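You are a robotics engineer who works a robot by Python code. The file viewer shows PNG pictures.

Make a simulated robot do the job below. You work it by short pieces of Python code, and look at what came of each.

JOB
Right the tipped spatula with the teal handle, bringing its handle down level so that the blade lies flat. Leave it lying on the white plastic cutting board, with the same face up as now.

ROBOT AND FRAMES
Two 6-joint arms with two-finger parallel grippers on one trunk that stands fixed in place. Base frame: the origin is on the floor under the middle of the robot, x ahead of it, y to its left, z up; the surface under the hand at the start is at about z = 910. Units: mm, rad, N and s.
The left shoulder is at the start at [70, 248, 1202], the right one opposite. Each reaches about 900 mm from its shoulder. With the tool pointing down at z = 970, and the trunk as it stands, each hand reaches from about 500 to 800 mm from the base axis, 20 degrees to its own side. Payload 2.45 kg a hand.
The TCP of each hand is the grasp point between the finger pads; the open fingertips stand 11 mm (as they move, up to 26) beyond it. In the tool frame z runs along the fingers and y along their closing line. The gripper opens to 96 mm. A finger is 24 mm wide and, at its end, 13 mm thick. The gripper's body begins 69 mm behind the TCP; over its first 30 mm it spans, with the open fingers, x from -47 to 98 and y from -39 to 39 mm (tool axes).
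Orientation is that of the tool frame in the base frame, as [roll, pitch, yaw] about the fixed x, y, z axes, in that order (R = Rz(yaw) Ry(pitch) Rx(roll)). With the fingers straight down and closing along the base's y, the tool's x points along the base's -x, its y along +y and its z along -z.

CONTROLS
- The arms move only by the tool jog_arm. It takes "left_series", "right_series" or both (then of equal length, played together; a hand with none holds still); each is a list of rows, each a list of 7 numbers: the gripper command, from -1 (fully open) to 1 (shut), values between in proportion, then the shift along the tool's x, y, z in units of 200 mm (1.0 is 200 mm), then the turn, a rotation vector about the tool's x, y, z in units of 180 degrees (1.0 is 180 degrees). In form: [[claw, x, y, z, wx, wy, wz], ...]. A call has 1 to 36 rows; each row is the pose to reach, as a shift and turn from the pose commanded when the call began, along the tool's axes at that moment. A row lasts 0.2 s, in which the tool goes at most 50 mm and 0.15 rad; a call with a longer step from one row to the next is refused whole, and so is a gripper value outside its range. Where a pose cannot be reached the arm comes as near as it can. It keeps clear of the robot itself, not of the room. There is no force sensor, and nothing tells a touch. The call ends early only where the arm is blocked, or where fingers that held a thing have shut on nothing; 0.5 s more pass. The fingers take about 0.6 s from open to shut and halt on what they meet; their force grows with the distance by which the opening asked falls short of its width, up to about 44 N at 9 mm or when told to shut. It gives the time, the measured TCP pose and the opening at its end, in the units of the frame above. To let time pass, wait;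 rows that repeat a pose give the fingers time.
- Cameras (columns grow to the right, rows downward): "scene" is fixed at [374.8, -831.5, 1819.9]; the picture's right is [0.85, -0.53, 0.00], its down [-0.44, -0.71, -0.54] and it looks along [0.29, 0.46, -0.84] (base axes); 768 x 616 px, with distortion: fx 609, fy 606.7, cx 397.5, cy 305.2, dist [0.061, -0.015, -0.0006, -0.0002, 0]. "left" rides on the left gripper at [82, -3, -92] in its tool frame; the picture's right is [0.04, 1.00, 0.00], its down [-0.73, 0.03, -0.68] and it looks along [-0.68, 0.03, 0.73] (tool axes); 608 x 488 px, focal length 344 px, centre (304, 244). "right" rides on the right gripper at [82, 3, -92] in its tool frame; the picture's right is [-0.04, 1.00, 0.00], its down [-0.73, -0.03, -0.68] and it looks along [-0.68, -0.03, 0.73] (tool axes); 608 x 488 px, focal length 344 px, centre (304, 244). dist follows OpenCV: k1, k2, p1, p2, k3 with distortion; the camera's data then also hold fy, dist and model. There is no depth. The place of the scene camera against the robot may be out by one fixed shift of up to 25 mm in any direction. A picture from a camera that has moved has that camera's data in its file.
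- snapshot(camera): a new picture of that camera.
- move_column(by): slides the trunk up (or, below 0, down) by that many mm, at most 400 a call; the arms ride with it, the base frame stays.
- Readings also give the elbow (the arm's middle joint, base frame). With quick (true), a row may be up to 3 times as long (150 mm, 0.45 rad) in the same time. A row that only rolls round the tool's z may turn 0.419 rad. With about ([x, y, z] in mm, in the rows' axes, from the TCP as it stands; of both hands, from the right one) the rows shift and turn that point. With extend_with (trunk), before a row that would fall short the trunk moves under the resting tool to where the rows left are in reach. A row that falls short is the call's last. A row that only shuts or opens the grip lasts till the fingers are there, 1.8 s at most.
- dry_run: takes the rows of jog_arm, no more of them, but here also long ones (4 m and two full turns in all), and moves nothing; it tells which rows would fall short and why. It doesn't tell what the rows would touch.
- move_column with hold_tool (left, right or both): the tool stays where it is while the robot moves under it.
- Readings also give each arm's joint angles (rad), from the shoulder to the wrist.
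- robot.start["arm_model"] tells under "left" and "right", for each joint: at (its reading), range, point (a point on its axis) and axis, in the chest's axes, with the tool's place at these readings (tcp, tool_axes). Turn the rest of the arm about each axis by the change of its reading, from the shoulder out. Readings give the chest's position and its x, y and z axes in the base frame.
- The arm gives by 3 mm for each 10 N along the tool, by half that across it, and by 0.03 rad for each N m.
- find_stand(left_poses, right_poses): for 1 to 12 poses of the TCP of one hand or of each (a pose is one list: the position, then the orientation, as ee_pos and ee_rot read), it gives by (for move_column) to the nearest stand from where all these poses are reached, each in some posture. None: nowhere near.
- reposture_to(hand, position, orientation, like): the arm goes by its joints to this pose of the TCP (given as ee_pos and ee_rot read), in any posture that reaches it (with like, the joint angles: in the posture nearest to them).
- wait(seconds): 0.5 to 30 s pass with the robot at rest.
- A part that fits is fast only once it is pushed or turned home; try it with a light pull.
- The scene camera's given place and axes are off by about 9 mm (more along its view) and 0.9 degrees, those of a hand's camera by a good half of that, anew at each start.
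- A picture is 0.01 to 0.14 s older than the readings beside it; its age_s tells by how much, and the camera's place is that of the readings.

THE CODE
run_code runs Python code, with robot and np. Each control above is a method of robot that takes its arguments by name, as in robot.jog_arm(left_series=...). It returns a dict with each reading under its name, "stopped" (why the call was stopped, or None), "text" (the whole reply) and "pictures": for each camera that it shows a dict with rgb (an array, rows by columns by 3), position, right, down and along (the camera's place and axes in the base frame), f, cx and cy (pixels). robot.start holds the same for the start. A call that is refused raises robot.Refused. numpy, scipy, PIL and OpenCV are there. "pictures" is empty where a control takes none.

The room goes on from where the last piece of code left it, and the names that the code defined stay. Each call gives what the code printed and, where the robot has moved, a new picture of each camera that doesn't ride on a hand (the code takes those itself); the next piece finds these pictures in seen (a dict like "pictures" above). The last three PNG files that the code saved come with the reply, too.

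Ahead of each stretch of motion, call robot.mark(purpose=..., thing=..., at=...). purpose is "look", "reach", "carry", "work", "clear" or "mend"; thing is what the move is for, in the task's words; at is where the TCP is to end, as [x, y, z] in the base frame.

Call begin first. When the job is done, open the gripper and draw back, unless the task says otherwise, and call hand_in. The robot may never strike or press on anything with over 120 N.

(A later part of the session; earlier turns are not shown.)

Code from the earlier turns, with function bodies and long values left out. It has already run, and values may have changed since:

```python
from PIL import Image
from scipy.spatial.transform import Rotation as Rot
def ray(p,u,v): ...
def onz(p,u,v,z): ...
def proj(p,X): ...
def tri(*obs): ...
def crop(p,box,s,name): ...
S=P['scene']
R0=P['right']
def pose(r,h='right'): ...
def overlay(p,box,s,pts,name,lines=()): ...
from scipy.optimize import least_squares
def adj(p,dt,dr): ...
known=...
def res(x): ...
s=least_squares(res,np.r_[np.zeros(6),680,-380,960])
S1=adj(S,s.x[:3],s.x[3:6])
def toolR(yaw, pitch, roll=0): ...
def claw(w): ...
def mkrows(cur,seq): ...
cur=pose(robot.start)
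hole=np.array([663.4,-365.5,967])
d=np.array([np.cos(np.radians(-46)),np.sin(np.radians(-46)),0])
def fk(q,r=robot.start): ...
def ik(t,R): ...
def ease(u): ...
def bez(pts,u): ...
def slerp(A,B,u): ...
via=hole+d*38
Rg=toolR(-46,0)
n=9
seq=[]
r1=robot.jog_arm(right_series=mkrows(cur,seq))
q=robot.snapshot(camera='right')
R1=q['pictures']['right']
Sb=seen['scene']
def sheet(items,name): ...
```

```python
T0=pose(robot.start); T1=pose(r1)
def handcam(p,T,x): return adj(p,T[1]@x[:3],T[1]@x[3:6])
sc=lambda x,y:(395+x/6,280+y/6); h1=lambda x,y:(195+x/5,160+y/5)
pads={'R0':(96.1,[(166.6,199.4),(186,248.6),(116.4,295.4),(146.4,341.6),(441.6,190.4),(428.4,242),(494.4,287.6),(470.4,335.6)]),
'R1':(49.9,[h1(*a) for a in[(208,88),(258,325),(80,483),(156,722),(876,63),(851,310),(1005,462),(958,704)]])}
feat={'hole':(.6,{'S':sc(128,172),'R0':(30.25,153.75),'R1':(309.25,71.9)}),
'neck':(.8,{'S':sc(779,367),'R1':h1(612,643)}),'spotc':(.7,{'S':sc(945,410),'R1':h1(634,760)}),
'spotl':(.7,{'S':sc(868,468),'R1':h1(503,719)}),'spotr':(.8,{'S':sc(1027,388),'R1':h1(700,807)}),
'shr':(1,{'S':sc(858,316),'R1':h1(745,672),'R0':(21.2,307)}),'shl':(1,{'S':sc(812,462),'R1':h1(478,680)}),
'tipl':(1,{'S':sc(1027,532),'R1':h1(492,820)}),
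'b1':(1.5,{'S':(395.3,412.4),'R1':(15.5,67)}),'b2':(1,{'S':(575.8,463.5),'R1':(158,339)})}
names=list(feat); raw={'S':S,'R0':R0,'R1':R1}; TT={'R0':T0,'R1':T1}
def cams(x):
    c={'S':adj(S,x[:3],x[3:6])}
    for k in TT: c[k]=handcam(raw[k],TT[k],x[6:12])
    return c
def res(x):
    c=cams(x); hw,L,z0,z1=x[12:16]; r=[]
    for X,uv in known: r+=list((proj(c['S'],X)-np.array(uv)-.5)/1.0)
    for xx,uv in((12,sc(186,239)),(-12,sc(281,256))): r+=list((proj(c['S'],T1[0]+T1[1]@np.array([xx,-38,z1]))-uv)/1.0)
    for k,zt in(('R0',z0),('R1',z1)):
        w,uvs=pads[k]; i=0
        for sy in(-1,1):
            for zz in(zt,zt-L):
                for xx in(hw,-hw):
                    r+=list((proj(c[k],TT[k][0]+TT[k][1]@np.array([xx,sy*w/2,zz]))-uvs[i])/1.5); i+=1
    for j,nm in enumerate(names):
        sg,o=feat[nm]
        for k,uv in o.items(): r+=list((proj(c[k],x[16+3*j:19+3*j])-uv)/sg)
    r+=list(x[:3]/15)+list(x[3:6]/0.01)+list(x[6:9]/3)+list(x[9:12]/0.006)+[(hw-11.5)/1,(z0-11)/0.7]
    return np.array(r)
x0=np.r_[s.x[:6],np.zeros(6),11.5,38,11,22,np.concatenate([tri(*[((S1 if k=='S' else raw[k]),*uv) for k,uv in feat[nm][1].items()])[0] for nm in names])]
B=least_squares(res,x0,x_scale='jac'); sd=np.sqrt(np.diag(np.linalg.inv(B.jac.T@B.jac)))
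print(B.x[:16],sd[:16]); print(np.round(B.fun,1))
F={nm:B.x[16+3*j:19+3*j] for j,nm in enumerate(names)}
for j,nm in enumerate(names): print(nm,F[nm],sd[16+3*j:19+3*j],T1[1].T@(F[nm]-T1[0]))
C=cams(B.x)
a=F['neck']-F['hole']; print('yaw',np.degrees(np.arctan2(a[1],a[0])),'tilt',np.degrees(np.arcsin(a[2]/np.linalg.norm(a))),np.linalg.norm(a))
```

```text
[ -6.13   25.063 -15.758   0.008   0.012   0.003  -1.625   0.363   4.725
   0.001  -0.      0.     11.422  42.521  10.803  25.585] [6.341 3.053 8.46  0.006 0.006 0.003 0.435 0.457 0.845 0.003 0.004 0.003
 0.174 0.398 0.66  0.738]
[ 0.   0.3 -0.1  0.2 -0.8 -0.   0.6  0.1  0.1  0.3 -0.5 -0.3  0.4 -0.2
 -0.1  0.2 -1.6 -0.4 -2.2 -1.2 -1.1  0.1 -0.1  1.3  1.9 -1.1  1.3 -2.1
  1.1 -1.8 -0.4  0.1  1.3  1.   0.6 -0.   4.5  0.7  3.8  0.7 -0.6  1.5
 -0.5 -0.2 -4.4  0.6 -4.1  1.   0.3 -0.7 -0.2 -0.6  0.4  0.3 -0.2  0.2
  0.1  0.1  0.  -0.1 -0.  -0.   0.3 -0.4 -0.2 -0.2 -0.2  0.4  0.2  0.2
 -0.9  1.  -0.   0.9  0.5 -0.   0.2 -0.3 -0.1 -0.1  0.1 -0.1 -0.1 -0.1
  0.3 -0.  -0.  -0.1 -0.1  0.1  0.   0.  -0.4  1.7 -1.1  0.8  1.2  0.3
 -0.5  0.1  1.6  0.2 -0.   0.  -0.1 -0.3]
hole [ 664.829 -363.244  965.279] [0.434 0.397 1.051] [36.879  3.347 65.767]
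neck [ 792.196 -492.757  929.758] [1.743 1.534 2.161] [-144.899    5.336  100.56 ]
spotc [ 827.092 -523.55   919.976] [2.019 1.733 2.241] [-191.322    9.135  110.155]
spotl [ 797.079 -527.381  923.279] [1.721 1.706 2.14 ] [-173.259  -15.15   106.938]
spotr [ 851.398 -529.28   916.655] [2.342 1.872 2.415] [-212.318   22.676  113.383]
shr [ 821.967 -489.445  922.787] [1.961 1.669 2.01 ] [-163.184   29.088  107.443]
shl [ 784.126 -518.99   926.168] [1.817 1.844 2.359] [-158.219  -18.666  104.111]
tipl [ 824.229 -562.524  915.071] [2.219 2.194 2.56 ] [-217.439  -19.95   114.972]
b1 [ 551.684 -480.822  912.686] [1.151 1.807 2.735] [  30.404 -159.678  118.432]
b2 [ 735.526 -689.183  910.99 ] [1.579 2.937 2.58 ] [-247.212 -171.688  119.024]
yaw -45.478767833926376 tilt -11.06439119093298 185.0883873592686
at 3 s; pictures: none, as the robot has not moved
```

```python
NP=20
def res(x,usepads=True):
    c=cams(x); hw,L,z0,z1=x[12:16]; r=[]
    for X,uv in known: r+=list((proj(c['S'],X)-np.array(uv)-.5)/1.0)
    for xx,uv in((12,sc(186,239)),(-12,sc(281,256))): r+=list((proj(c['S'],T1[0]+T1[1]@np.array([xx,-38,z1]))-uv)/1.0)
    for m,(k,zt) in enumerate((('R0',z0),('R1',z1))):
        w,uvs=pads[k]; i=0
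        for sy in(-1,1):
            for n_,zz in enumerate((zt,zt-L)):
                for xx in(hw,-hw):
                    r+=list((proj(c[k],TT[k][0]+TT[k][1]@np.array([xx,sy*(w/2+x[16+2*m+n_]),zz]))-uvs[i])/(1.0 if usepads else 30)); i+=1
    for j,nm in enumerate(names):
        sg,o=feat[nm]
        for k,uv in o.items(): r+=list((proj(c[k],x[NP+3*j:NP+3+3*j])-uv)/sg)
    r+=list(x[:3]/15)+list(x[3:6]/0.01)+list(x[6:9]/3)+list(x[9:12]/0.006)+[(hw-11.5)/1,(z0-11)/0.7]+list(x[16:20]/1.0)
    return np.array(r)
x0=np.r_[B.x[:16],np.zeros(4),B.x[16:]]
for up in(False,True):
    B2=least_squares(res,x0,x_scale='jac',args=(up,)); sd=np.sqrt(np.diag(np.linalg.inv(B2.jac.T@B2.jac)))
    print(B2.x[:NP],sd[:NP]); print(np.round(B2.fun,1))
    F={nm:B2.x[NP+3*j:NP+3+3*j] for j,nm in enumerate(names)}
    for j,nm in enumerate(names): print(nm,F[nm],sd[NP+3*j:NP+3+3*j],T1[1].T@(F[nm]-T1[0]))
    a=F['neck']-F['hole']; print('yaw',np.degrees(np.arctan2(a[1],a[0])),'tilt',np.degrees(np.arcsin(a[2]/np.linalg.norm(a))),np.linalg.norm(a))
C=cams(B2.x)
ax=a/np.linalg.norm(a); lat=np.cross([0,0,1],ax); lat/=np.linalg.norm(lat); nn=np.cross(ax,lat)
def onpl(p,u,v,P0,n):
    o,dd=ray(p,u,v); return o+dd*((P0-o)@n)/(dd@n)
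A_=np.array([ax,lat,nn])
e=A_@(onpl(C['R1'],309.25,15+546/8,F['hole'],nn)-F['hole']); print('hole far edge',e)
for t in(6,8,10,12): print(t,A_@(onpl(C['R1'],309.25,15+475/8,F['hole']-nn*t,nn)-F['hole']))
print('end',A_@(onpl(C['R1'],309.25,15+92/8,F['hole']-nn*5,nn)-F['hole']))
im=R1['rgb'].astype(int); teal=(im[...,2]-im[...,0]>55)
for v in range(50,290,15):
    us=np.where(teal[v,270:345])[0]+270
    l=A_@(onpl(C['R1'],us.min(),v+.5,F['hole']-nn*5,nn)-F['hole']); r_=A_@(onpl(C['R1'],us.max()+1,v+.5,F['hole']-nn*5,nn)-F['hole'])
    print(v,(l+r_)/2,r_[1]-l[1])
for nm in names: print(nm,A_@(F[nm]-F['hole']))
```

```text
[ -8.677  25.949 -14.669   0.006   0.009   0.003  -1.482   0.027   3.289
  -0.002  -0.002   0.001  11.492  44.038  10.981  25.164  -0.016  -0.008
   0.016   0.084] [7.061 3.221 8.731 0.006 0.008 0.003 1.009 1.158 2.    0.004 0.005 0.004
 0.957 4.13  0.695 2.693 0.984 0.975 0.987 0.978]
[-0.   0.4 -0.2  0.4 -0.8  0.1  0.7  0.1  0.2  0.3 -0.4 -0.4  0.3 -0.2
 -0.2  0.2 -0.  -0.1 -0.1 -0.1 -0.   0.   0.   0.1  0.  -0.2  0.  -0.2
  0.1 -0.1 -0.  -0.   0.1 -0.   0.  -0.1  0.2  0.1  0.2  0.1 -0.   0.
 -0.  -0.1 -0.2  0.  -0.2  0.1  0.3 -0.8  0.  -0.3 -0.   0.2 -0.1  0.1
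  0.1  0.   0.1 -0.2 -0.1 -0.1  0.4 -0.5 -0.3 -0.2 -0.2  0.3  0.2  0.1
 -0.8  1.1 -0.1  0.4  0.4  0.4  0.3 -0.3 -0.2 -0.1  0.1 -0.1 -0.1 -0.1
  0.2 -0.  -0.  -0.  -0.1  0.1  0.1  0.1 -0.6  1.7 -1.   0.6  0.9  0.3
 -0.5  0.   1.1 -0.3 -0.3  0.2 -0.  -0.  -0.  -0.   0.   0.1]
hole [ 665.011 -363.46   966.221] [1.153 0.728 2.268] [36.601  3.328 64.824]
neck [ 792.581 -493.172  931.272] [2.266 1.78  3.234] [-145.459    5.325   99.043]
spotc [ 827.494 -523.997  921.617] [2.612 1.999 3.409] [-191.916    9.113  108.511]
spotl [ 797.452 -527.829  924.798] [2.302 1.953 3.284] [-173.835  -15.193  105.416]
spotr [ 851.811 -529.735  918.392] [2.948 2.145 3.583] [-212.926   22.658  111.644]
shr [ 822.572 -489.993  923.768] [2.518 1.946 3.18 ] [-163.994   29.144  106.46 ]
shl [ 784.49  -519.429  927.638] [2.334 2.059 3.393] [-158.782  -18.71   102.639]
tipl [ 824.614 -563.006  916.681] [2.805 2.431 3.676] [-218.047  -20.008  113.36 ]
b1 [ 551.717 -481.101  913.203] [1.429 1.9   3.477] [  30.182 -159.848  117.914]
b2 [ 735.771 -689.727  912.246] [2.258 3.193 3.79 ] [-247.769 -171.89   117.765]
yaw -45.47708595023622 tilt -10.874006104560412 185.25825809896358
[ -8.006  25.204 -16.374   0.007   0.01    0.003  -0.584   0.515   5.245
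   0.003  -0.006  -0.     11.542  42.034  10.778  26.31   -0.834   0.172
   0.571   2.23 ] [6.369 3.072 8.46  0.006 0.007 0.003 0.678 0.415 0.895 0.003 0.005 0.003
 0.141 0.365 0.662 0.709 0.317 0.336 0.24  0.22 ]
[ 0.1  0.3 -0.   0.2 -0.7 -0.   0.7  0.1  0.2  0.3 -0.4 -0.3  0.5  0.
 -0.1  0.4  0.2  0.3 -0.7 -0.9 -1.   0.4  0.6  1.9  0.3 -0.2 -0.4 -1.6
  0.8 -1.8 -1.6  0.7  0.9  1.2  0.  -0.2  0.3 -0.2  0.1 -0.5  0.4  2.1
  0.3 -0.4  0.1 -0.5 -0.4 -0.1 -0.1 -0.7 -0.1 -0.5  0.3  0.3 -0.2  0.2
  0.1  0.1  0.1 -0.1 -0.1 -0.   0.4 -0.5 -0.3 -0.2 -0.2  0.3  0.2  0.1
 -0.9  0.9  0.   1.   0.5 -0.2  0.2 -0.3 -0.2 -0.1  0.1 -0.2 -0.1 -0.1
  0.3 -0.  -0.  -0.1  0.1 -0.1 -0.  -0.  -0.5  1.7 -1.1  0.7  1.   0.3
 -0.2  0.2  1.7  0.5 -1.  -0.   0.  -0.3 -0.8  0.2  0.6  2.2]
hole [ 664.482 -363.117  965.553] [0.52  0.444 1.164] [37.212  3.185 65.495]
neck [ 792.127 -492.863  930.482] [1.695 1.542 2.169] [-144.924    5.212   99.836]
spotc [ 827.006 -523.668  920.975] [1.956 1.742 2.263] [-191.345    8.99   109.155]
spotl [ 797.002 -527.504  924.211] [1.665 1.713 2.158] [-173.29   -15.291  106.006]
spotr [ 851.299 -529.397  917.756] [2.275 1.881 2.44 ] [-212.33    22.523  112.282]
shr [ 821.834 -489.499  923.876] [1.896 1.672 2.   ] [-163.125   28.955  106.355]
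shl [ 784.053 -519.111  927.016] [1.771 1.85  2.368] [-158.252  -18.803  103.263]
tipl [ 824.124 -562.65   916.277] [2.158 2.199 2.581] [-217.453  -20.114  113.767]
b1 [ 551.717 -480.95   912.953] [1.138 1.816 2.708] [  30.289 -159.743  118.164]
b2 [ 735.4   -689.302  912.623] [1.513 2.93  2.587] [-247.204 -171.863  117.391]
yaw -45.46786991797387 tilt -10.906547769706657 185.3569426184899
hole far edge [ 4.788 -0.251  0.   ]
6 [ 4.095 -0.146 -6.   ]
8 [ 5.139 -0.159 -8.   ]
10 [  6.183  -0.172 -10.   ]
12 [  7.226  -0.184 -12.   ]
end [-15.198   0.562  -5.   ]
50 [-6.319 -0.279 -5.   ] 18.78181494988469
65 [-0.227 -0.101 -5.   ] 19.437157880773718
80 [ 6.293 -0.129 -5.   ] 19.701816567865706
95 [13.291 -0.386 -5.   ] 20.44029142677921
110 [20.846 -0.428 -5.   ] 20.76464510701964
125 [29.027 -0.228 -5.   ] 19.642410226992197
140 [37.885 -0.267 -5.   ] 18.93685246928754
155 [47.511 -0.576 -5.   ] 18.70314497978442
170 [58.041 -0.634 -5.   ] 17.889135172284803
185 [69.589 -0.698 -5.   ] 16.996362230446877
200 [82.327 -0.461 -5.   ] 16.62898409160757
215 [96.414 -0.523 -5.   ] 15.573056723335466
230 [112.075  -0.934  -5.   ] 15.082913810100845
245 [129.656  -0.668  -5.   ] 14.53459129713988
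260 [149.46   -0.754  -5.   ] 13.142840492990448
275 [171.964  -0.852  -5.   ] 13.212962106418802
hole [0. 0. 0.]
neck [185.357   0.     -0.   ]
spotc [232.738   3.26   -0.552]
spotl [214.149 -20.819  -0.839]
spotr [254.086  16.56    0.284]
shr [204.709  23.537  -2.998]
shl [198.825 -24.163  -0.935]
tipl [258.929 -26.132  -0.29 ]
b1 [  14.779 -163.023  -50.72 ]
b2 [ 287.175 -178.202    1.432]
at 3 s; pictures: none, as the robot has not moved
```

```python
H=F['hole']+[0.2,-0.15,0.4]
Rg=toolR(-45.5,-4)
Pt=H+ax*72-nn*7-lat*0.5
G=Pt-26*Rg[:,2]; print(Pt,G,ik(G,Rg))
cur=pose(r1); n=7; seq=[]
for i in range(1,n+1):
    u=ease(i/n)
    seq.append((claw(50-12*min(1,i/4)),bez([cur[0],G-Rg[:,2]*38,G],u),slerp(cur[1],Rg,min(1,u*1.2))))
rows=mkrows(cur,seq); dr=robot.dry_run(right_series=rows)['text']; print(dr)
assert 'every row is in reach' in dr
robot.mark(purpose='reach',thing='spatula with the teal handle',at=[float(x) for x in G])
r2=robot.jog_arm(right_series=rows); print(r2['text'])
T2=pose(r2); print(T2[0]-G,np.degrees(Rot.from_matrix(Rg.T@T2[1]).as_rotvec()))
R2=robot.snapshot(camera='right')['pictures']['right']
C2=handcam(R2,T2,B2.x[6:12])
overlay(C2,(0,0,608,488),2,list(F.values()),'r2.png')
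```

```text
[ 712.979 -413.072  945.456] [ 714.25  -414.366  971.393] (array([ 1.785,  0.27 , -0.   ,  0.538, -0.022, -1.299,  0.538]), np.float64(3.410605131648481e-13))
every row is in reach
time_s: 5.5
left_ee_pos: [680.3, 247.8, 1057.7]
left_ee_rot: [3.138, -0.001, -3.14]
left_opening: 96.2
left_joint angles: [2.208, 0.0, 0.0, 1.175, 0.0, -1.028, 0.002]
left_elbow: [390.2, 245.5, 1401.8]
right_ee_pos: [716.0, -413.6, 971.7]
right_ee_rot: [3.139, -0.067, 2.347]
right_opening: 38.1
right_joint angles: [1.836, 0.276, 0.0, 0.628, -0.035, -1.251, 0.545]
right_elbow: [426.1, -348.8, 1268.9]
right joints allow a turn about the tool's z of: [2.443, -3.491]
trunk travel left (down, up): [-686.0, 154.0]
chest position: [6.0, -0.3, 1200.2]
chest axes: [[1.0, 0.0, -0.0052], [0.0, 1.0, 0.0007], [0.0052, -0.0007, 1.0]]
[1.75  0.766 0.307] [-0.15  -0.161  0.027]
at 6 s; pictures: scene, r2.png
```

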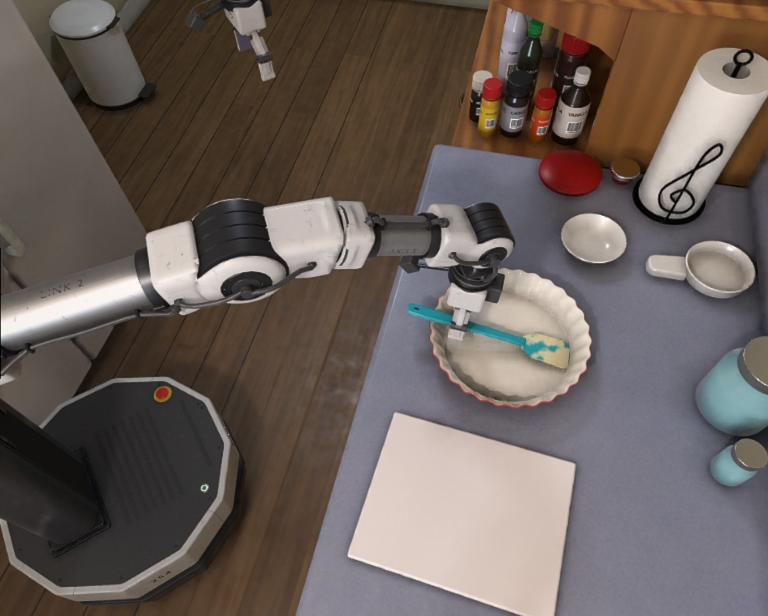

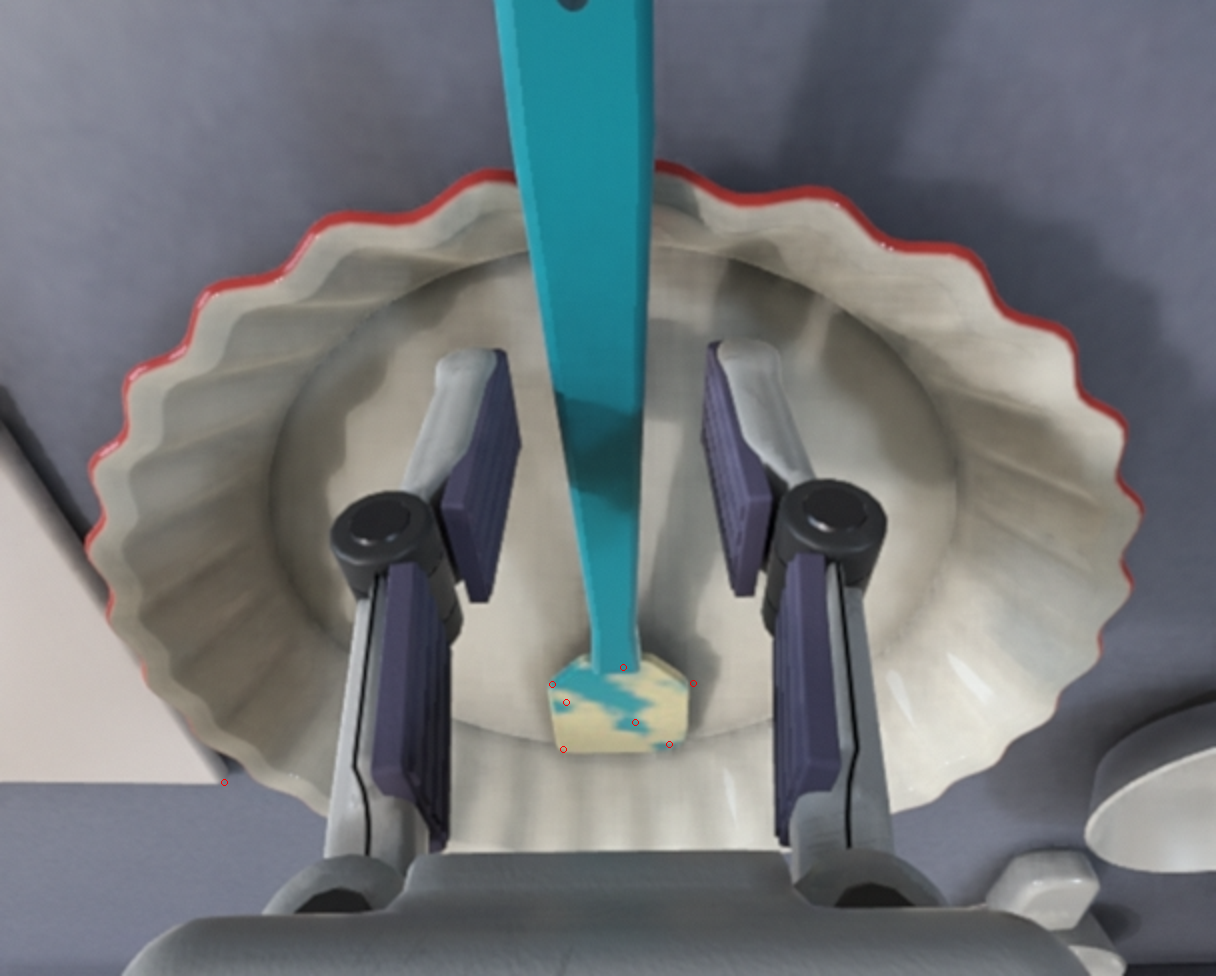

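```python
Sc=seen['scene']
crop(R2,(220,160,400,390),5,'a.png'); crop(Sc,(420,290,520,360),10,'b.png'); sheet([(R2,(260,0,310,50),10),(R2,(80,360,130,410),10)],'c.png')
def widths(cam,img,vs,dep):
    im=img['rgb'].astype(float); out=[]
    for v in vs:
        row=im[v-1:v+2,:,0].mean(0); t=(im[v,:,2]-im[v,:,0]>55); us=np.where(t[230:350])[0]+230
        e=[]
        for u0,sg in((us.min(),-1),(us.max(),1)):
            k=np.arange(u0-4,u0+4); g=np.clip(sg*(row[k+1]-row[k]),0,None)**2; e.append(((k+1)*g).sum()/g.sum())
        l,r_=[A_@(onpl(cam,u,v+.5,F['hole']-nn*dep,nn)-F['hole']) for u in e]
        out.append([(l[0]+r_[0])/2,(l[1]+r_[1])/2,r_[1]-l[1]])
    return np.array(out)
for dep in(0,2,4,6,8):
    w1=widths(C['R1'],R1,range(145,260,2),dep); w2=widths(C2,R2,range(135,290,2),dep)
    ss=np.arange(60,110,2.)
    print(dep,[np.interp(ss,w[:,0],w[:,2]).mean() for w in(w1,w2)],[np.interp(ss,w[:,0],w[:,1]).mean() for w in(w1,w2)])
print(tri((C['R1'],309.25,15+546/8),(C2,286.7,6)),F['hole']+ax*4.8)
```

```text
Traceback (most recent call last):
  File "code13", line 15, in <module>
    w1=widths(C['R1'],R1,range(145,260,2),dep); w2=widths(C2,R2,range(135,290,2),dep)
                                                   ~~~~~~^^^^^^^^^^^^^^^^^^^^^^^^^^^^
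  File "code13", line 9, in widths
    for u0,sg in((us.min(),-1),(us.max(),1)):
                  ~~~~~~^^
ValueError: zero-size array to reduction operation minimum which has no identity
at 6 s; pictures: a.png, b.png, c.png
```

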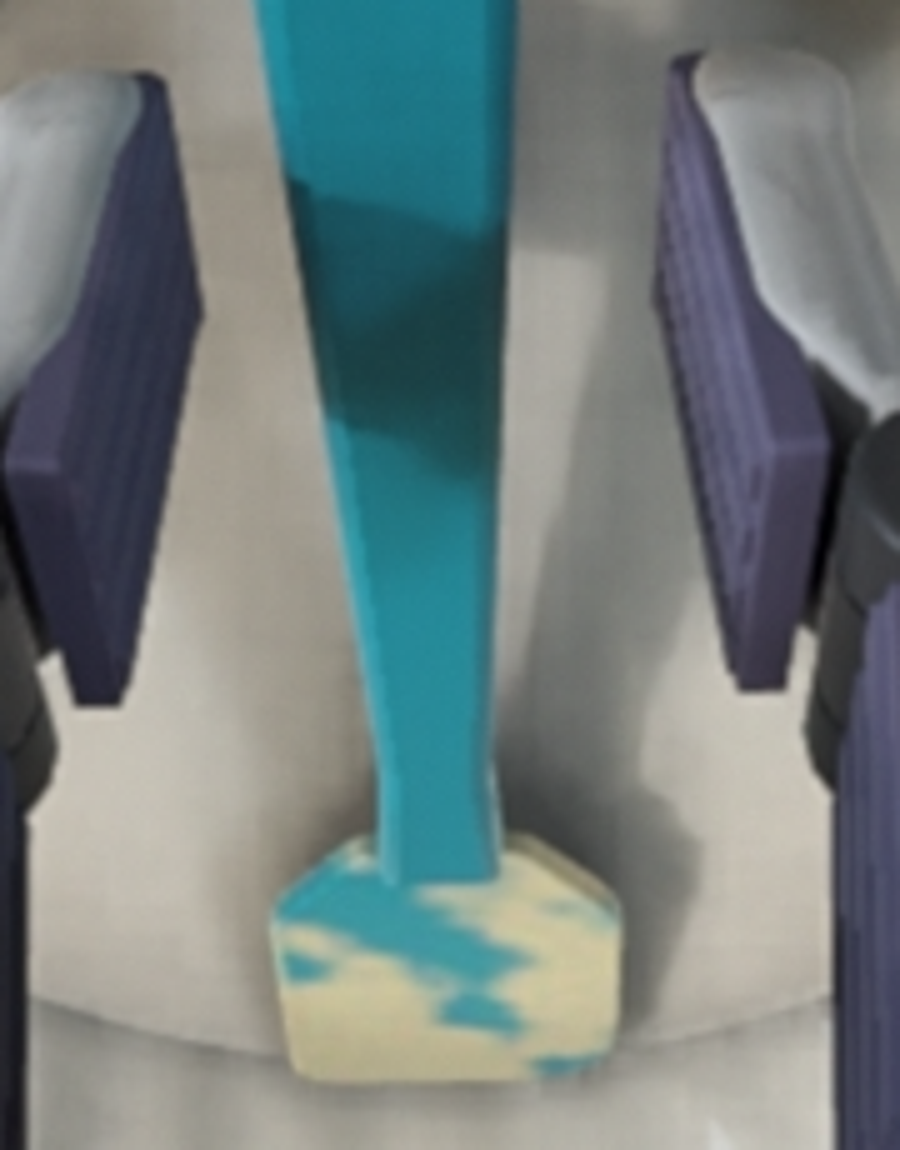

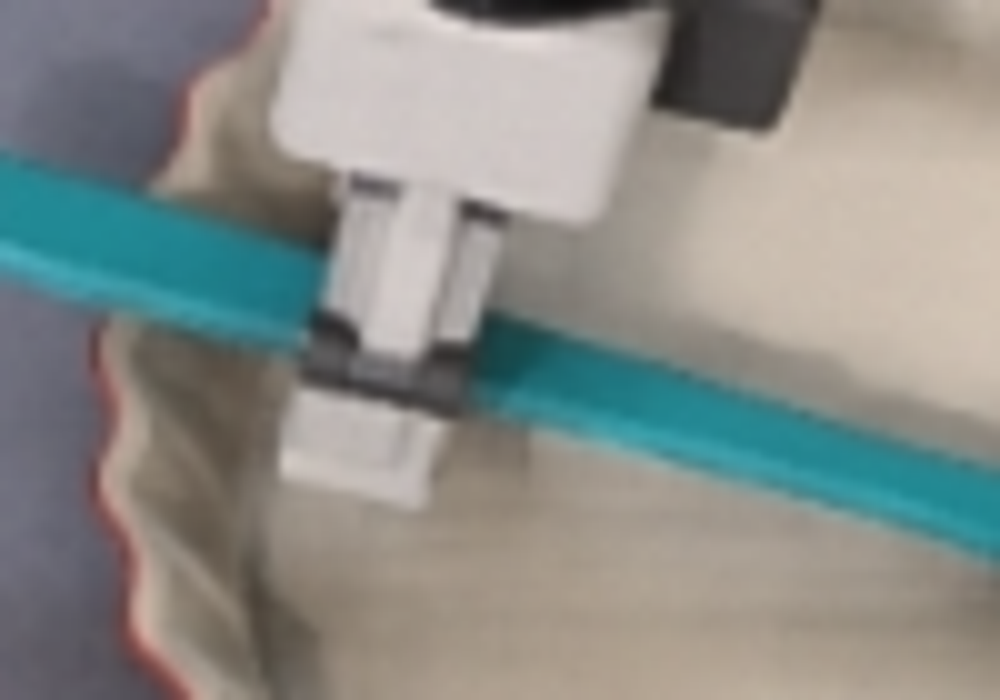

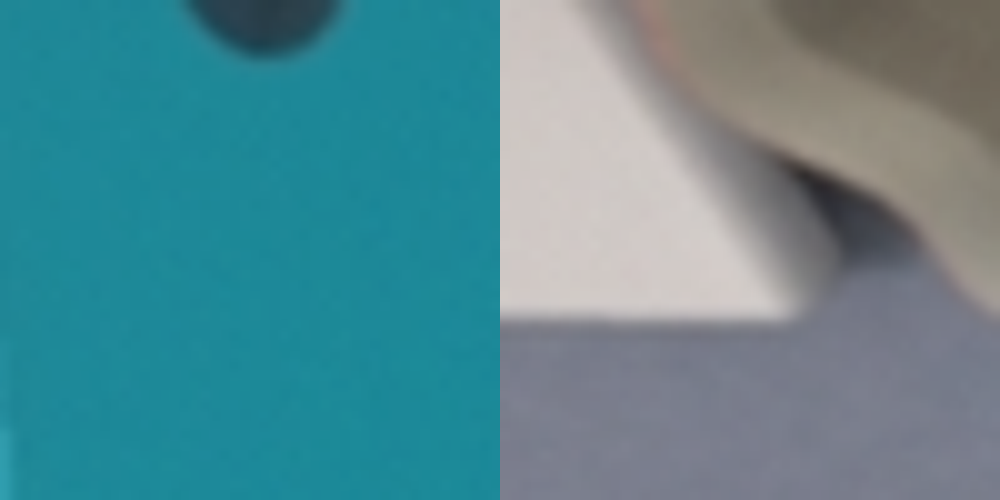

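```python
def widths(cam,img,vs,dep):
    im=img['rgb'].astype(float); out=[]
    for v in vs:
        row=im[v-1:v+2,:,0].mean(0); t=(im[v,:,1]>1.6*im[v,:,0]); us=np.where(t[230:350])[0]+230
        if len(us)==0: continue
        e=[]
        for u0,sg in((us.min(),-1),(us.max(),1)):
            k=np.arange(u0-4,u0+4); g=np.clip(sg*(row[k+1]-row[k]),0,None)**2; e.append(((k+1)*g).sum()/g.sum())
        l,r_=[A_@(onpl(cam,u,v+.5,F['hole']-nn*dep,nn)-F['hole']) for u in e]
        out.append([(l[0]+r_[0])/2,(l[1]+r_[1])/2,r_[1]-l[1]])
    return np.array(out)
for dep in(0,2,4,6,8):
    w1=widths(C['R1'],R1,range(145,260,2),dep); w2=widths(C2,R2,range(135,290,2),dep)
    ss=np.arange(50,110,2.)
    print(dep,[np.interp(ss,w[:,0],w[:,2]).mean() for w in(w1,w2)],[np.interp(ss,w[:,0],w[:,1]).mean() for w in(w1,w2)])
print(tri((C['R1'],309.25,15+546/8),(C2,286.7,6)),F['hole']+ax*4.8)
h2=lambda x,y:(220+x/5,160+y/5)
for nm,uv in dict(neck=h2(446,882),spotc=h2(478,1012),spotl=h2(306,967),spotr=h2(562,1066),shr=h2(620,912),shl=h2(273,916),tipl=h2(298,1076),b2=(110.3,392)).items(): feat[nm][1]['R2']=uv
feat['holef']=(.6,{'R1':(309.25,15+546/8),'R2':(286.6,6.1)})
names=list(feat); raw['R2']=R2; TT['R2']=T2
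def cams(x):
    c={'S':adj(S,x[:3],x[3:6])}
    for i,k in enumerate(TT):
        e=x[len(x)-6*(i+1):len(x)-6*i]
        c[k]=adj(handcam(raw[k],TT[k],x[6:12]),e[:3],e[3:])
    return c
def res3(x):
    e=x[-6*len(TT):].reshape(-1,6); c=cams(x)
    ex=[(proj(c['S'],T2[0]+T2[1]@np.array([xx,-32,26]))-uv) for xx,uv in((12,(448,337.8)),(-12,(462.6,341)))]
    return np.r_[res(x),(e[:,:3]/0.5).ravel(),(e[:,3:]/0.002).ravel(),np.ravel(ex)]
x0=np.r_[B2.x,F['hole']+ax*4.8,np.zeros(18)]
B3=least_squares(res3,x0,x_scale='jac'); print(B3.x[:NP],B3.x[-18:],np.abs(B3.fun).max())
F3={nm:B3.x[NP+3*j:NP+3+3*j] for j,nm in enumerate(names)}
for nm in names: print(nm,F3[nm],T2[1].T@(F3[nm]-T2[0]))
a0,a1=[T2[1].T@(F3[k]-T2[0]) for k in('hole','neck')]
print('handle top under the TCP (tool)',a0+(a1-a0)*a0[0]/(a0[0]-a1[0]))
a=F3['neck']-F3['hole']; print('yaw',np.degrees(np.arctan2(a[1],a[0])),'tilt',np.degrees(np.arcsin(a[2]/np.linalg.norm(a))))
```

```text
0 [np.float64(16.159778849725946), np.float64(16.517681151002154)] [np.float64(-0.2174164096234685), np.float64(-1.1420325391237303)]
2 [np.float64(16.50289923371075), np.float64(16.96497937058563)] [np.float64(-0.22389227981417767), np.float64(-1.2370782174978323)]
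4 [np.float64(16.84195603190743), np.float64(17.410550765721023)] [np.float64(-0.23165241101445497), np.float64(-1.3302894382019683)]
6 [np.float64(17.180569672788252), np.float64(17.857186113598164)] [np.float64(-0.24309463178742122), np.float64(-1.4256546437329212)]
8 [np.float64(17.51871406144536), np.float64(18.30240290322559)] [np.float64(-0.25434429875486864), np.float64(-1.5215272347771036)]
(array([ 668.732, -368.528,  958.298]), [np.float64(0.47954891470145183), np.float64(0.47954891470140915)]) [ 667.788 -366.477  964.645]
[ -7.101  25.178 -18.785   0.009   0.009   0.004  -0.84    0.749   4.832
   0.004  -0.004  -0.001  11.502  42.027  10.772  25.134  -0.728   0.292
   0.395   1.983] [ 0.146  0.454 -0.152  0.001 -0.     0.     0.256 -0.474  0.097 -0.001
 -0.001 -0.001 -0.284 -0.257 -0.065 -0.001  0.     0.001] 1.982655094803235
hole [ 664.78  -363.761  965.512] [70.873 -1.661 10.953]
neck [ 791.524 -492.556  932.383] [-111.639   -1.505   31.91 ]
spotc [ 826.368 -523.225  922.248] [-158.509    1.855   38.932]
spotl [ 796.557 -527.026  925.837] [-140.137  -22.074   36.506]
spotr [ 850.355 -529.036  918.983] [-179.632   14.895   40.821]
shr [ 821.495 -489.444  924.485] [-130.902   22.045   38.595]
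shl [ 783.881 -518.646  928.008] [-125.165  -25.246   35.326]
tipl [ 823.551 -562.087  917.225] [-184.545  -27.39    42.143]
b1 [ 552.291 -481.036  914.204] [  62.571 -164.223   61.398]
b2 [ 735.413 -688.356  913.713] [-213.072 -178.748   43.357]
holef [ 668.714 -368.026  961.684] [64.83  -1.852 14.384]
handle top under the TCP (tool) [ 0.    -1.601 19.091]
yaw -45.46011839881153 tilt -10.388996565629531
at 6 s; pictures: none, as the robot has not moved
```

```python
robot.mark(purpose='reach',thing='spatula with the teal handle',at=[float(x) for x in T2[0]+T2[1]@np.array([0,-1.6,0.5])])
rows=[[claw(22),0,-1.6/200,0.5/200,0,0,0],[1,0,-1.6/200,0.5/200,0,0,0]]
r3=robot.jog_arm(right_series=rows); print(r3['text'])
T3=pose(r3)
q=robot.snapshot(camera='right'); R3=q['pictures']['right']
C3=handcam(R3,T3,B3.x[6:12])
overlay(C3,(0,0,608,488),2,list(F3.values()),'r3.png'); crop(R3,(220,160,400,390),5,'a.png')
```

```text
time_s: 6.2
left_ee_pos: [680.3, 247.9, 1057.7]
left_ee_rot: [3.138, -0.001, -3.14]
left_opening: 96.2
left_joint angles: [2.208, 0.0, 0.0, 1.175, 0.0, -1.028, 0.002]
left_elbow: [390.2, 245.5, 1401.8]
right_ee_pos: [714.3, -415.8, 971.8]
right_ee_rot: [3.139, -0.07, 2.344]
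right_opening: 18.7
right_joint angles: [1.84, 0.279, 0.0, 0.637, -0.037, -1.246, 0.541]
right_elbow: [426.9, -351.3, 1268.1]
right joints allow a turn about the tool's z of: [2.443, -3.491]
trunk travel left (down, up): [-686.0, 154.0]
chest position: [6.0, -0.2, 1200.2]
chest axes: [[1.0, 0.0001, -0.0052], [0.0, 1.0, 0.0006], [0.0052, -0.0006, 1.0]]
at 6 s; pictures: scene, r3.png, a.png
```

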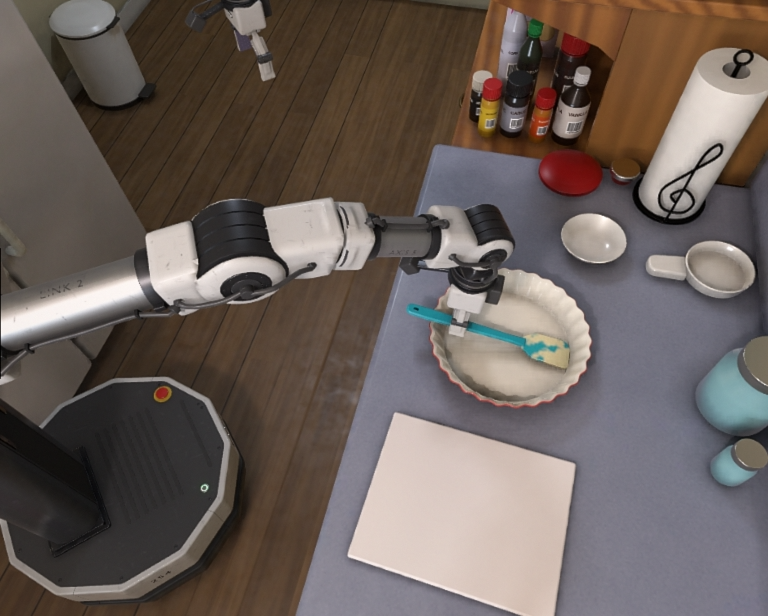

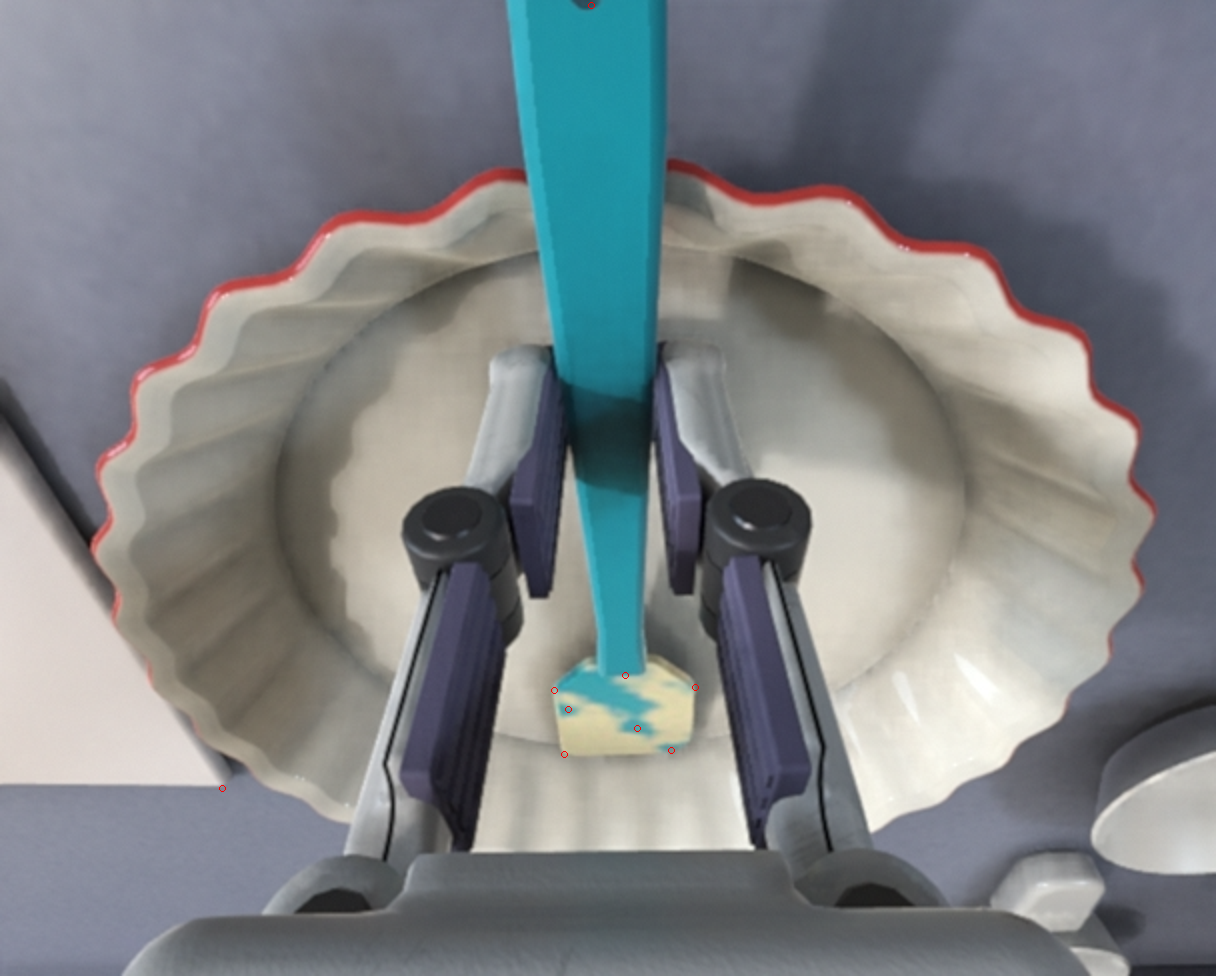

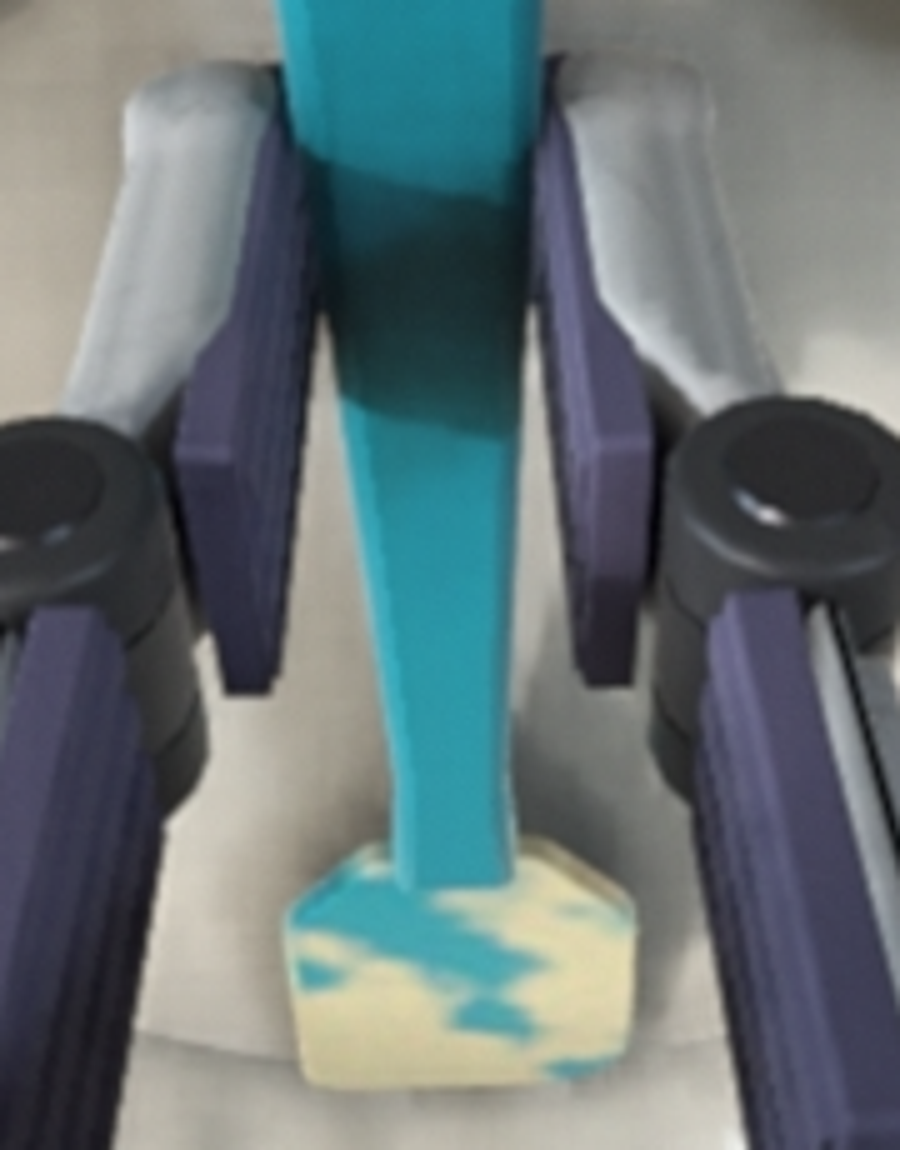

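```python
CS=cams(B3.x)['S']; zb=914.0
b1,b2,b3=[onz(CS,*uv,zb) for uv in((395.3,412.4),(575.8,463.5),(348.3,554.5))]
bc=(b2+b3)/2; e1=(b2-b1);L1=np.linalg.norm(e1);e1/=L1;e2=(b3-b1);L2=np.linalg.norm(e2);e2/=L2
print(b1,b2,b3,bc,L1,L2,e1@e2,np.degrees(np.arctan2(e1[1],e1[0])))
# spatula frame (origin: hole on top face)
Rs=(Rot.from_euler('z',-45.6,degrees=True)*Rot.from_euler('y',10.6,degrees=True)).as_matrix()
ts_t=T3[1].T@(F3['hole']-T3[0]); Rs_t=T3[1].T@Rs
outl=np.array([[-15,-6,-8],[-15,6,-8],[-9,10,-8],[20,10.5,-8],[100,8,-8],[182,7,-8],[182,12,-8],[202,25,-8],[230,25,-7],[250,24,-6],[261,12,-5],[262,-26,-5],[230,-26,-7],[200,-25,-8],[182,-12,-8],[182,-7,-8],[140,-7,-8],[100,-8,-8],[60,-9,-8],[20,-10.5,-8],[-9,-10,-8],[-15,-6,-8]],float)
def placing(yaw):
    Rp=Rot.from_euler('z',yaw,degrees=True).as_matrix(); o=outl@Rp.T
    u,v=o@e1,o@e2
    h=bc-e1*(u.max()+u.min())/2-e2*(v.max()+v.min())/2; h[2]=zb+8
    Rt=Rp@Rs_t.T
    return h-Rt@ts_t,Rt,((L1-np.ptp(u))/2,(L2-np.ptp(v))/2)
for yaw in(-48,-25,-20,-17,-14,-11): print(yaw,placing(yaw)[0],placing(yaw)[2])
Pp,Rp,_=placing(-14)
Rlev=Rot.from_euler('z',-45.6,degrees=True).as_matrix()@Rs_t.T
hov=Pp+[0,0,22]
n=17; seq=[]
ctrl=[T3[0],T3[0]+[-6,6,65],T3[0]+[-25,-5,75],hov+[25,25,105],hov+[0,0,60],hov]
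dc=np.array([769,-479.])
for i in range(1,n+1):
    u=ease(i/n)
    Rr_=Rot.from_euler('z',31.6*ease(np.clip((u-0.2)/0.7,0,1)),degrees=True).as_matrix()@slerp(T3[1],Rlev,ease(np.clip((u-0.02)/0.35,0,1)))
    t=bez(ctrl,u); seq.append((1,t,Rr_))
    o=(ts_t+outl@Rs_t.T)@Rr_.T+t; rad=np.linalg.norm(o[:,:2]-dc,axis=1); m=(rad>108)&(rad<150)
    print(i,t,round(np.linalg.norm(t-(seq[-2][1] if i>1 else T3[0])),1),o[:,2].min().round(1),o[m,2].min().round(1) if m.any() else None,rad[10:12],o[11,2].round())
rows=mkrows(T3,seq); print(robot.dry_run(right_series=rows)['text'])
overlay(dict(CS,rgb=seen['scene']['rgb']),(320,250,640,616),3,[s_[1] for s_ in seq],'plan.png',[(ts_t+outl@Rs_t.T)@Rp.T+Pp,(ts_t+outl@Rs_t.T)@T3[1].T+T3[0]])
```

```text
[ 551.531 -480.519  914.   ] [ 734.956 -688.401  914.   ] [ 389.365 -622.592  914.   ] [ 562.161 -655.496  914.   ] 277.236338011543 215.59783524848055 -0.0035269046118517233 -48.57629664981694
-48 [ 524.117 -616.847  941.394] (np.float64(-0.035754779205831255), np.float64(82.30127069332931))
-25 [ 505.766 -634.142  941.394] (np.float64(5.2794843980589405), np.float64(40.02762562271603))
-20 [ 503.896 -637.576  941.394] (np.float64(9.336851887400115), np.float64(30.554350998580873))
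-17 [ 502.986 -639.704  941.394] (np.float64(12.245839550288196), np.float64(25.148133295018184))
-14 [ 502.289 -641.829  941.394] (np.float64(15.501204984180873), np.float64(19.89997401954784))
-11 [ 501.848 -643.913  941.394] (np.float64(19.094025458701466), np.float64(14.772461479718075))
1 [ 713.987 -415.519  974.987] 3.2 915.6 957.2 [101.585 102.871] 916.0
2 [ 712.893 -414.99   983.467] 8.6 924.3 965.6 [100.472 101.915] 924.0
3 [ 710.307 -415.306  995.194] 12.0 938.7 976.5 [ 99.367 101.597] 939.0
4 [ 704.724 -418.595 1008.091] 14.4 958.1 987.6 [ 98.862 103.449] 958.0
5 [ 694.144 -427.64  1020.45 ] 18.6 980.4 980.4 [ 99.952 109.435] 980.0
6 [ 676.913 -444.804 1030.997] 26.5 1000.0 1001.4 [104.527 120.87 ] 1001.0
7 [ 652.723 -470.746 1038.754] 36.3 1011.4 1011.4 [113.646 137.428] 1014.0
8 [ 623.167 -503.697 1042.89 ] 44.5 1015.5 1015.5 [127.899 158.191] 1018.0
9 [ 591.518 -539.722 1042.724] 48.0 1015.3 1015.3 [145.921 180.718] 1018.0
10 [ 561.76  -573.934 1037.901] 45.6 1010.5 1010.5 [164.548 201.729] 1014.0
11 [ 537.302 -602.12  1028.639] 38.5 1001.2 None [180.918 218.887] 1004.0
12 [ 519.946 -622.038 1015.889] 29.3 988.5 None [193.455 231.393] 991.0
13 [ 509.557 -633.827 1001.281] 21.5 973.9 None [202.234 239.963] 977.0
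14 [ 504.528 -639.425  986.844] 16.3 959.5 None [208.272 245.911] 962.0
15 [ 502.714 -641.387  974.626] 12.5 947.2 None [210.761 248.376] 950.0
16 [ 502.315 -641.803  966.37 ] 8.3 939.0 None [211.294 248.904] 942.0
17 [ 502.289 -641.829  963.394] 3.0 936.0 None [211.328 248.938] 939.0
every row is in reach
at 6 s; pictures: scene, plan.png
```

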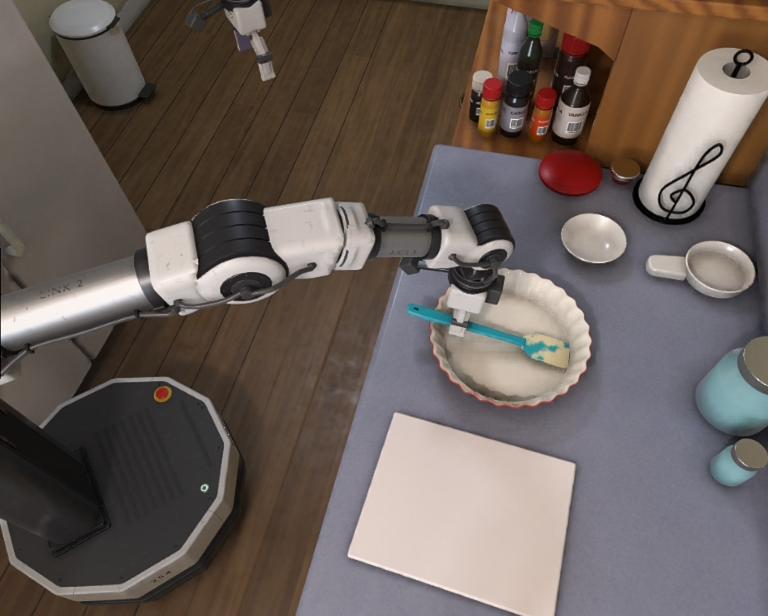

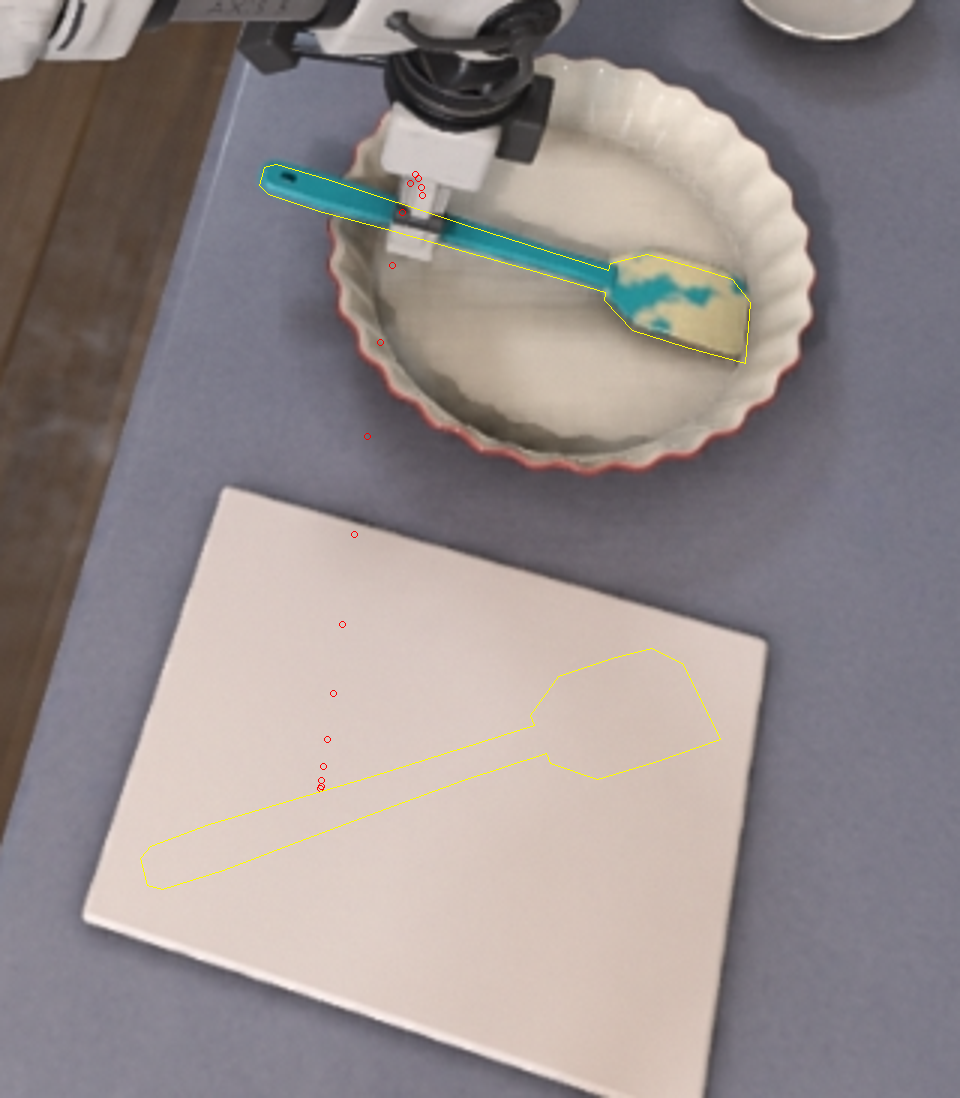

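```python
n=19; seq=[]
ctrl=[T3[0],T3[0]+[-6,6,62],T3[0]+[-25,-5,70],hov+[25,25,90],hov+[0,0,50],hov]
for i in range(1,n+1):
    u=ease(i/n)
    Rr_=Rot.from_euler('z',31.6*ease(np.clip((u-0.2)/0.7,0,1)),degrees=True).as_matrix()@slerp(T3[1],Rlev,ease(np.clip((u-0.02)/0.35,0,1)))
    seq.append((1,bez(ctrl,u),Rr_))
robot.mark(purpose='carry',thing='spatula with the teal handle',at=[float(x) for x in Pp])
r4=robot.jog_arm(right_series=mkrows(T3,seq)); print(r4['text'])
T4=pose(r4); print(T4[0]-hov,np.degrees(Rot.from_matrix(Rp.T@T4[1]).as_rotvec()))
R4=robot.snapshot(camera='right')['pictures']['right']; S4=robot.snapshot(camera='scene')['pictures']['scene']
C4=handcam(R4,T4,B3.x[6:12])
sp=['hole','neck','spotc','spotl','spotr','shr','shl','tipl']
Ft={k:T3[1].T@(F3[k]-T3[0]) for k in sp}
pts=[T4[0]+T4[1]@Ft[k] for k in sp]; brd=[b1,b2,b2+b3-b1,b3,b1]
overlay(C4,(0,0,608,488),2,pts,'r4.png',[[b1,b2,b2+b3-b1]])
overlay(dict(CS,rgb=S4['rgb']),(330,390,610,616),4,pts,'s4.png')
```

```text
time_s: 10.8
left_ee_pos: [680.0, 248.0, 1057.6]
left_ee_rot: [3.138, -0.001, -3.14]
left_opening: 96.2
left_joint angles: [2.204, 0.002, 0.0, 1.169, -0.002, -1.03, 0.0]
left_elbow: [392.7, 250.6, 1398.7]
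right_ee_pos: [502.4, -643.8, 962.4]
right_ee_rot: [-3.141, 0.116, 2.9]
right_opening: 18.7
right_joint angles: [2.464, 1.035, 0.0, 1.429, -0.962, -0.853, 0.105]
right_elbow: [213.1, -574.3, 1329.5]
right joints allow a turn about the tool's z of: [2.793, -2.967]
trunk travel left (down, up): [-686.0, 154.0]
chest position: [4.7, -2.2, 1201.8]
chest axes: [[1.0, 0.0, -0.0041], [0.0, 1.0, 0.0019], [0.0041, -0.0019, 1.0]]
[ 0.111 -1.971 -0.994] [ 0.171 -0.057 -0.255]
at 11 s; pictures: scene, r4.png, s4.png
```

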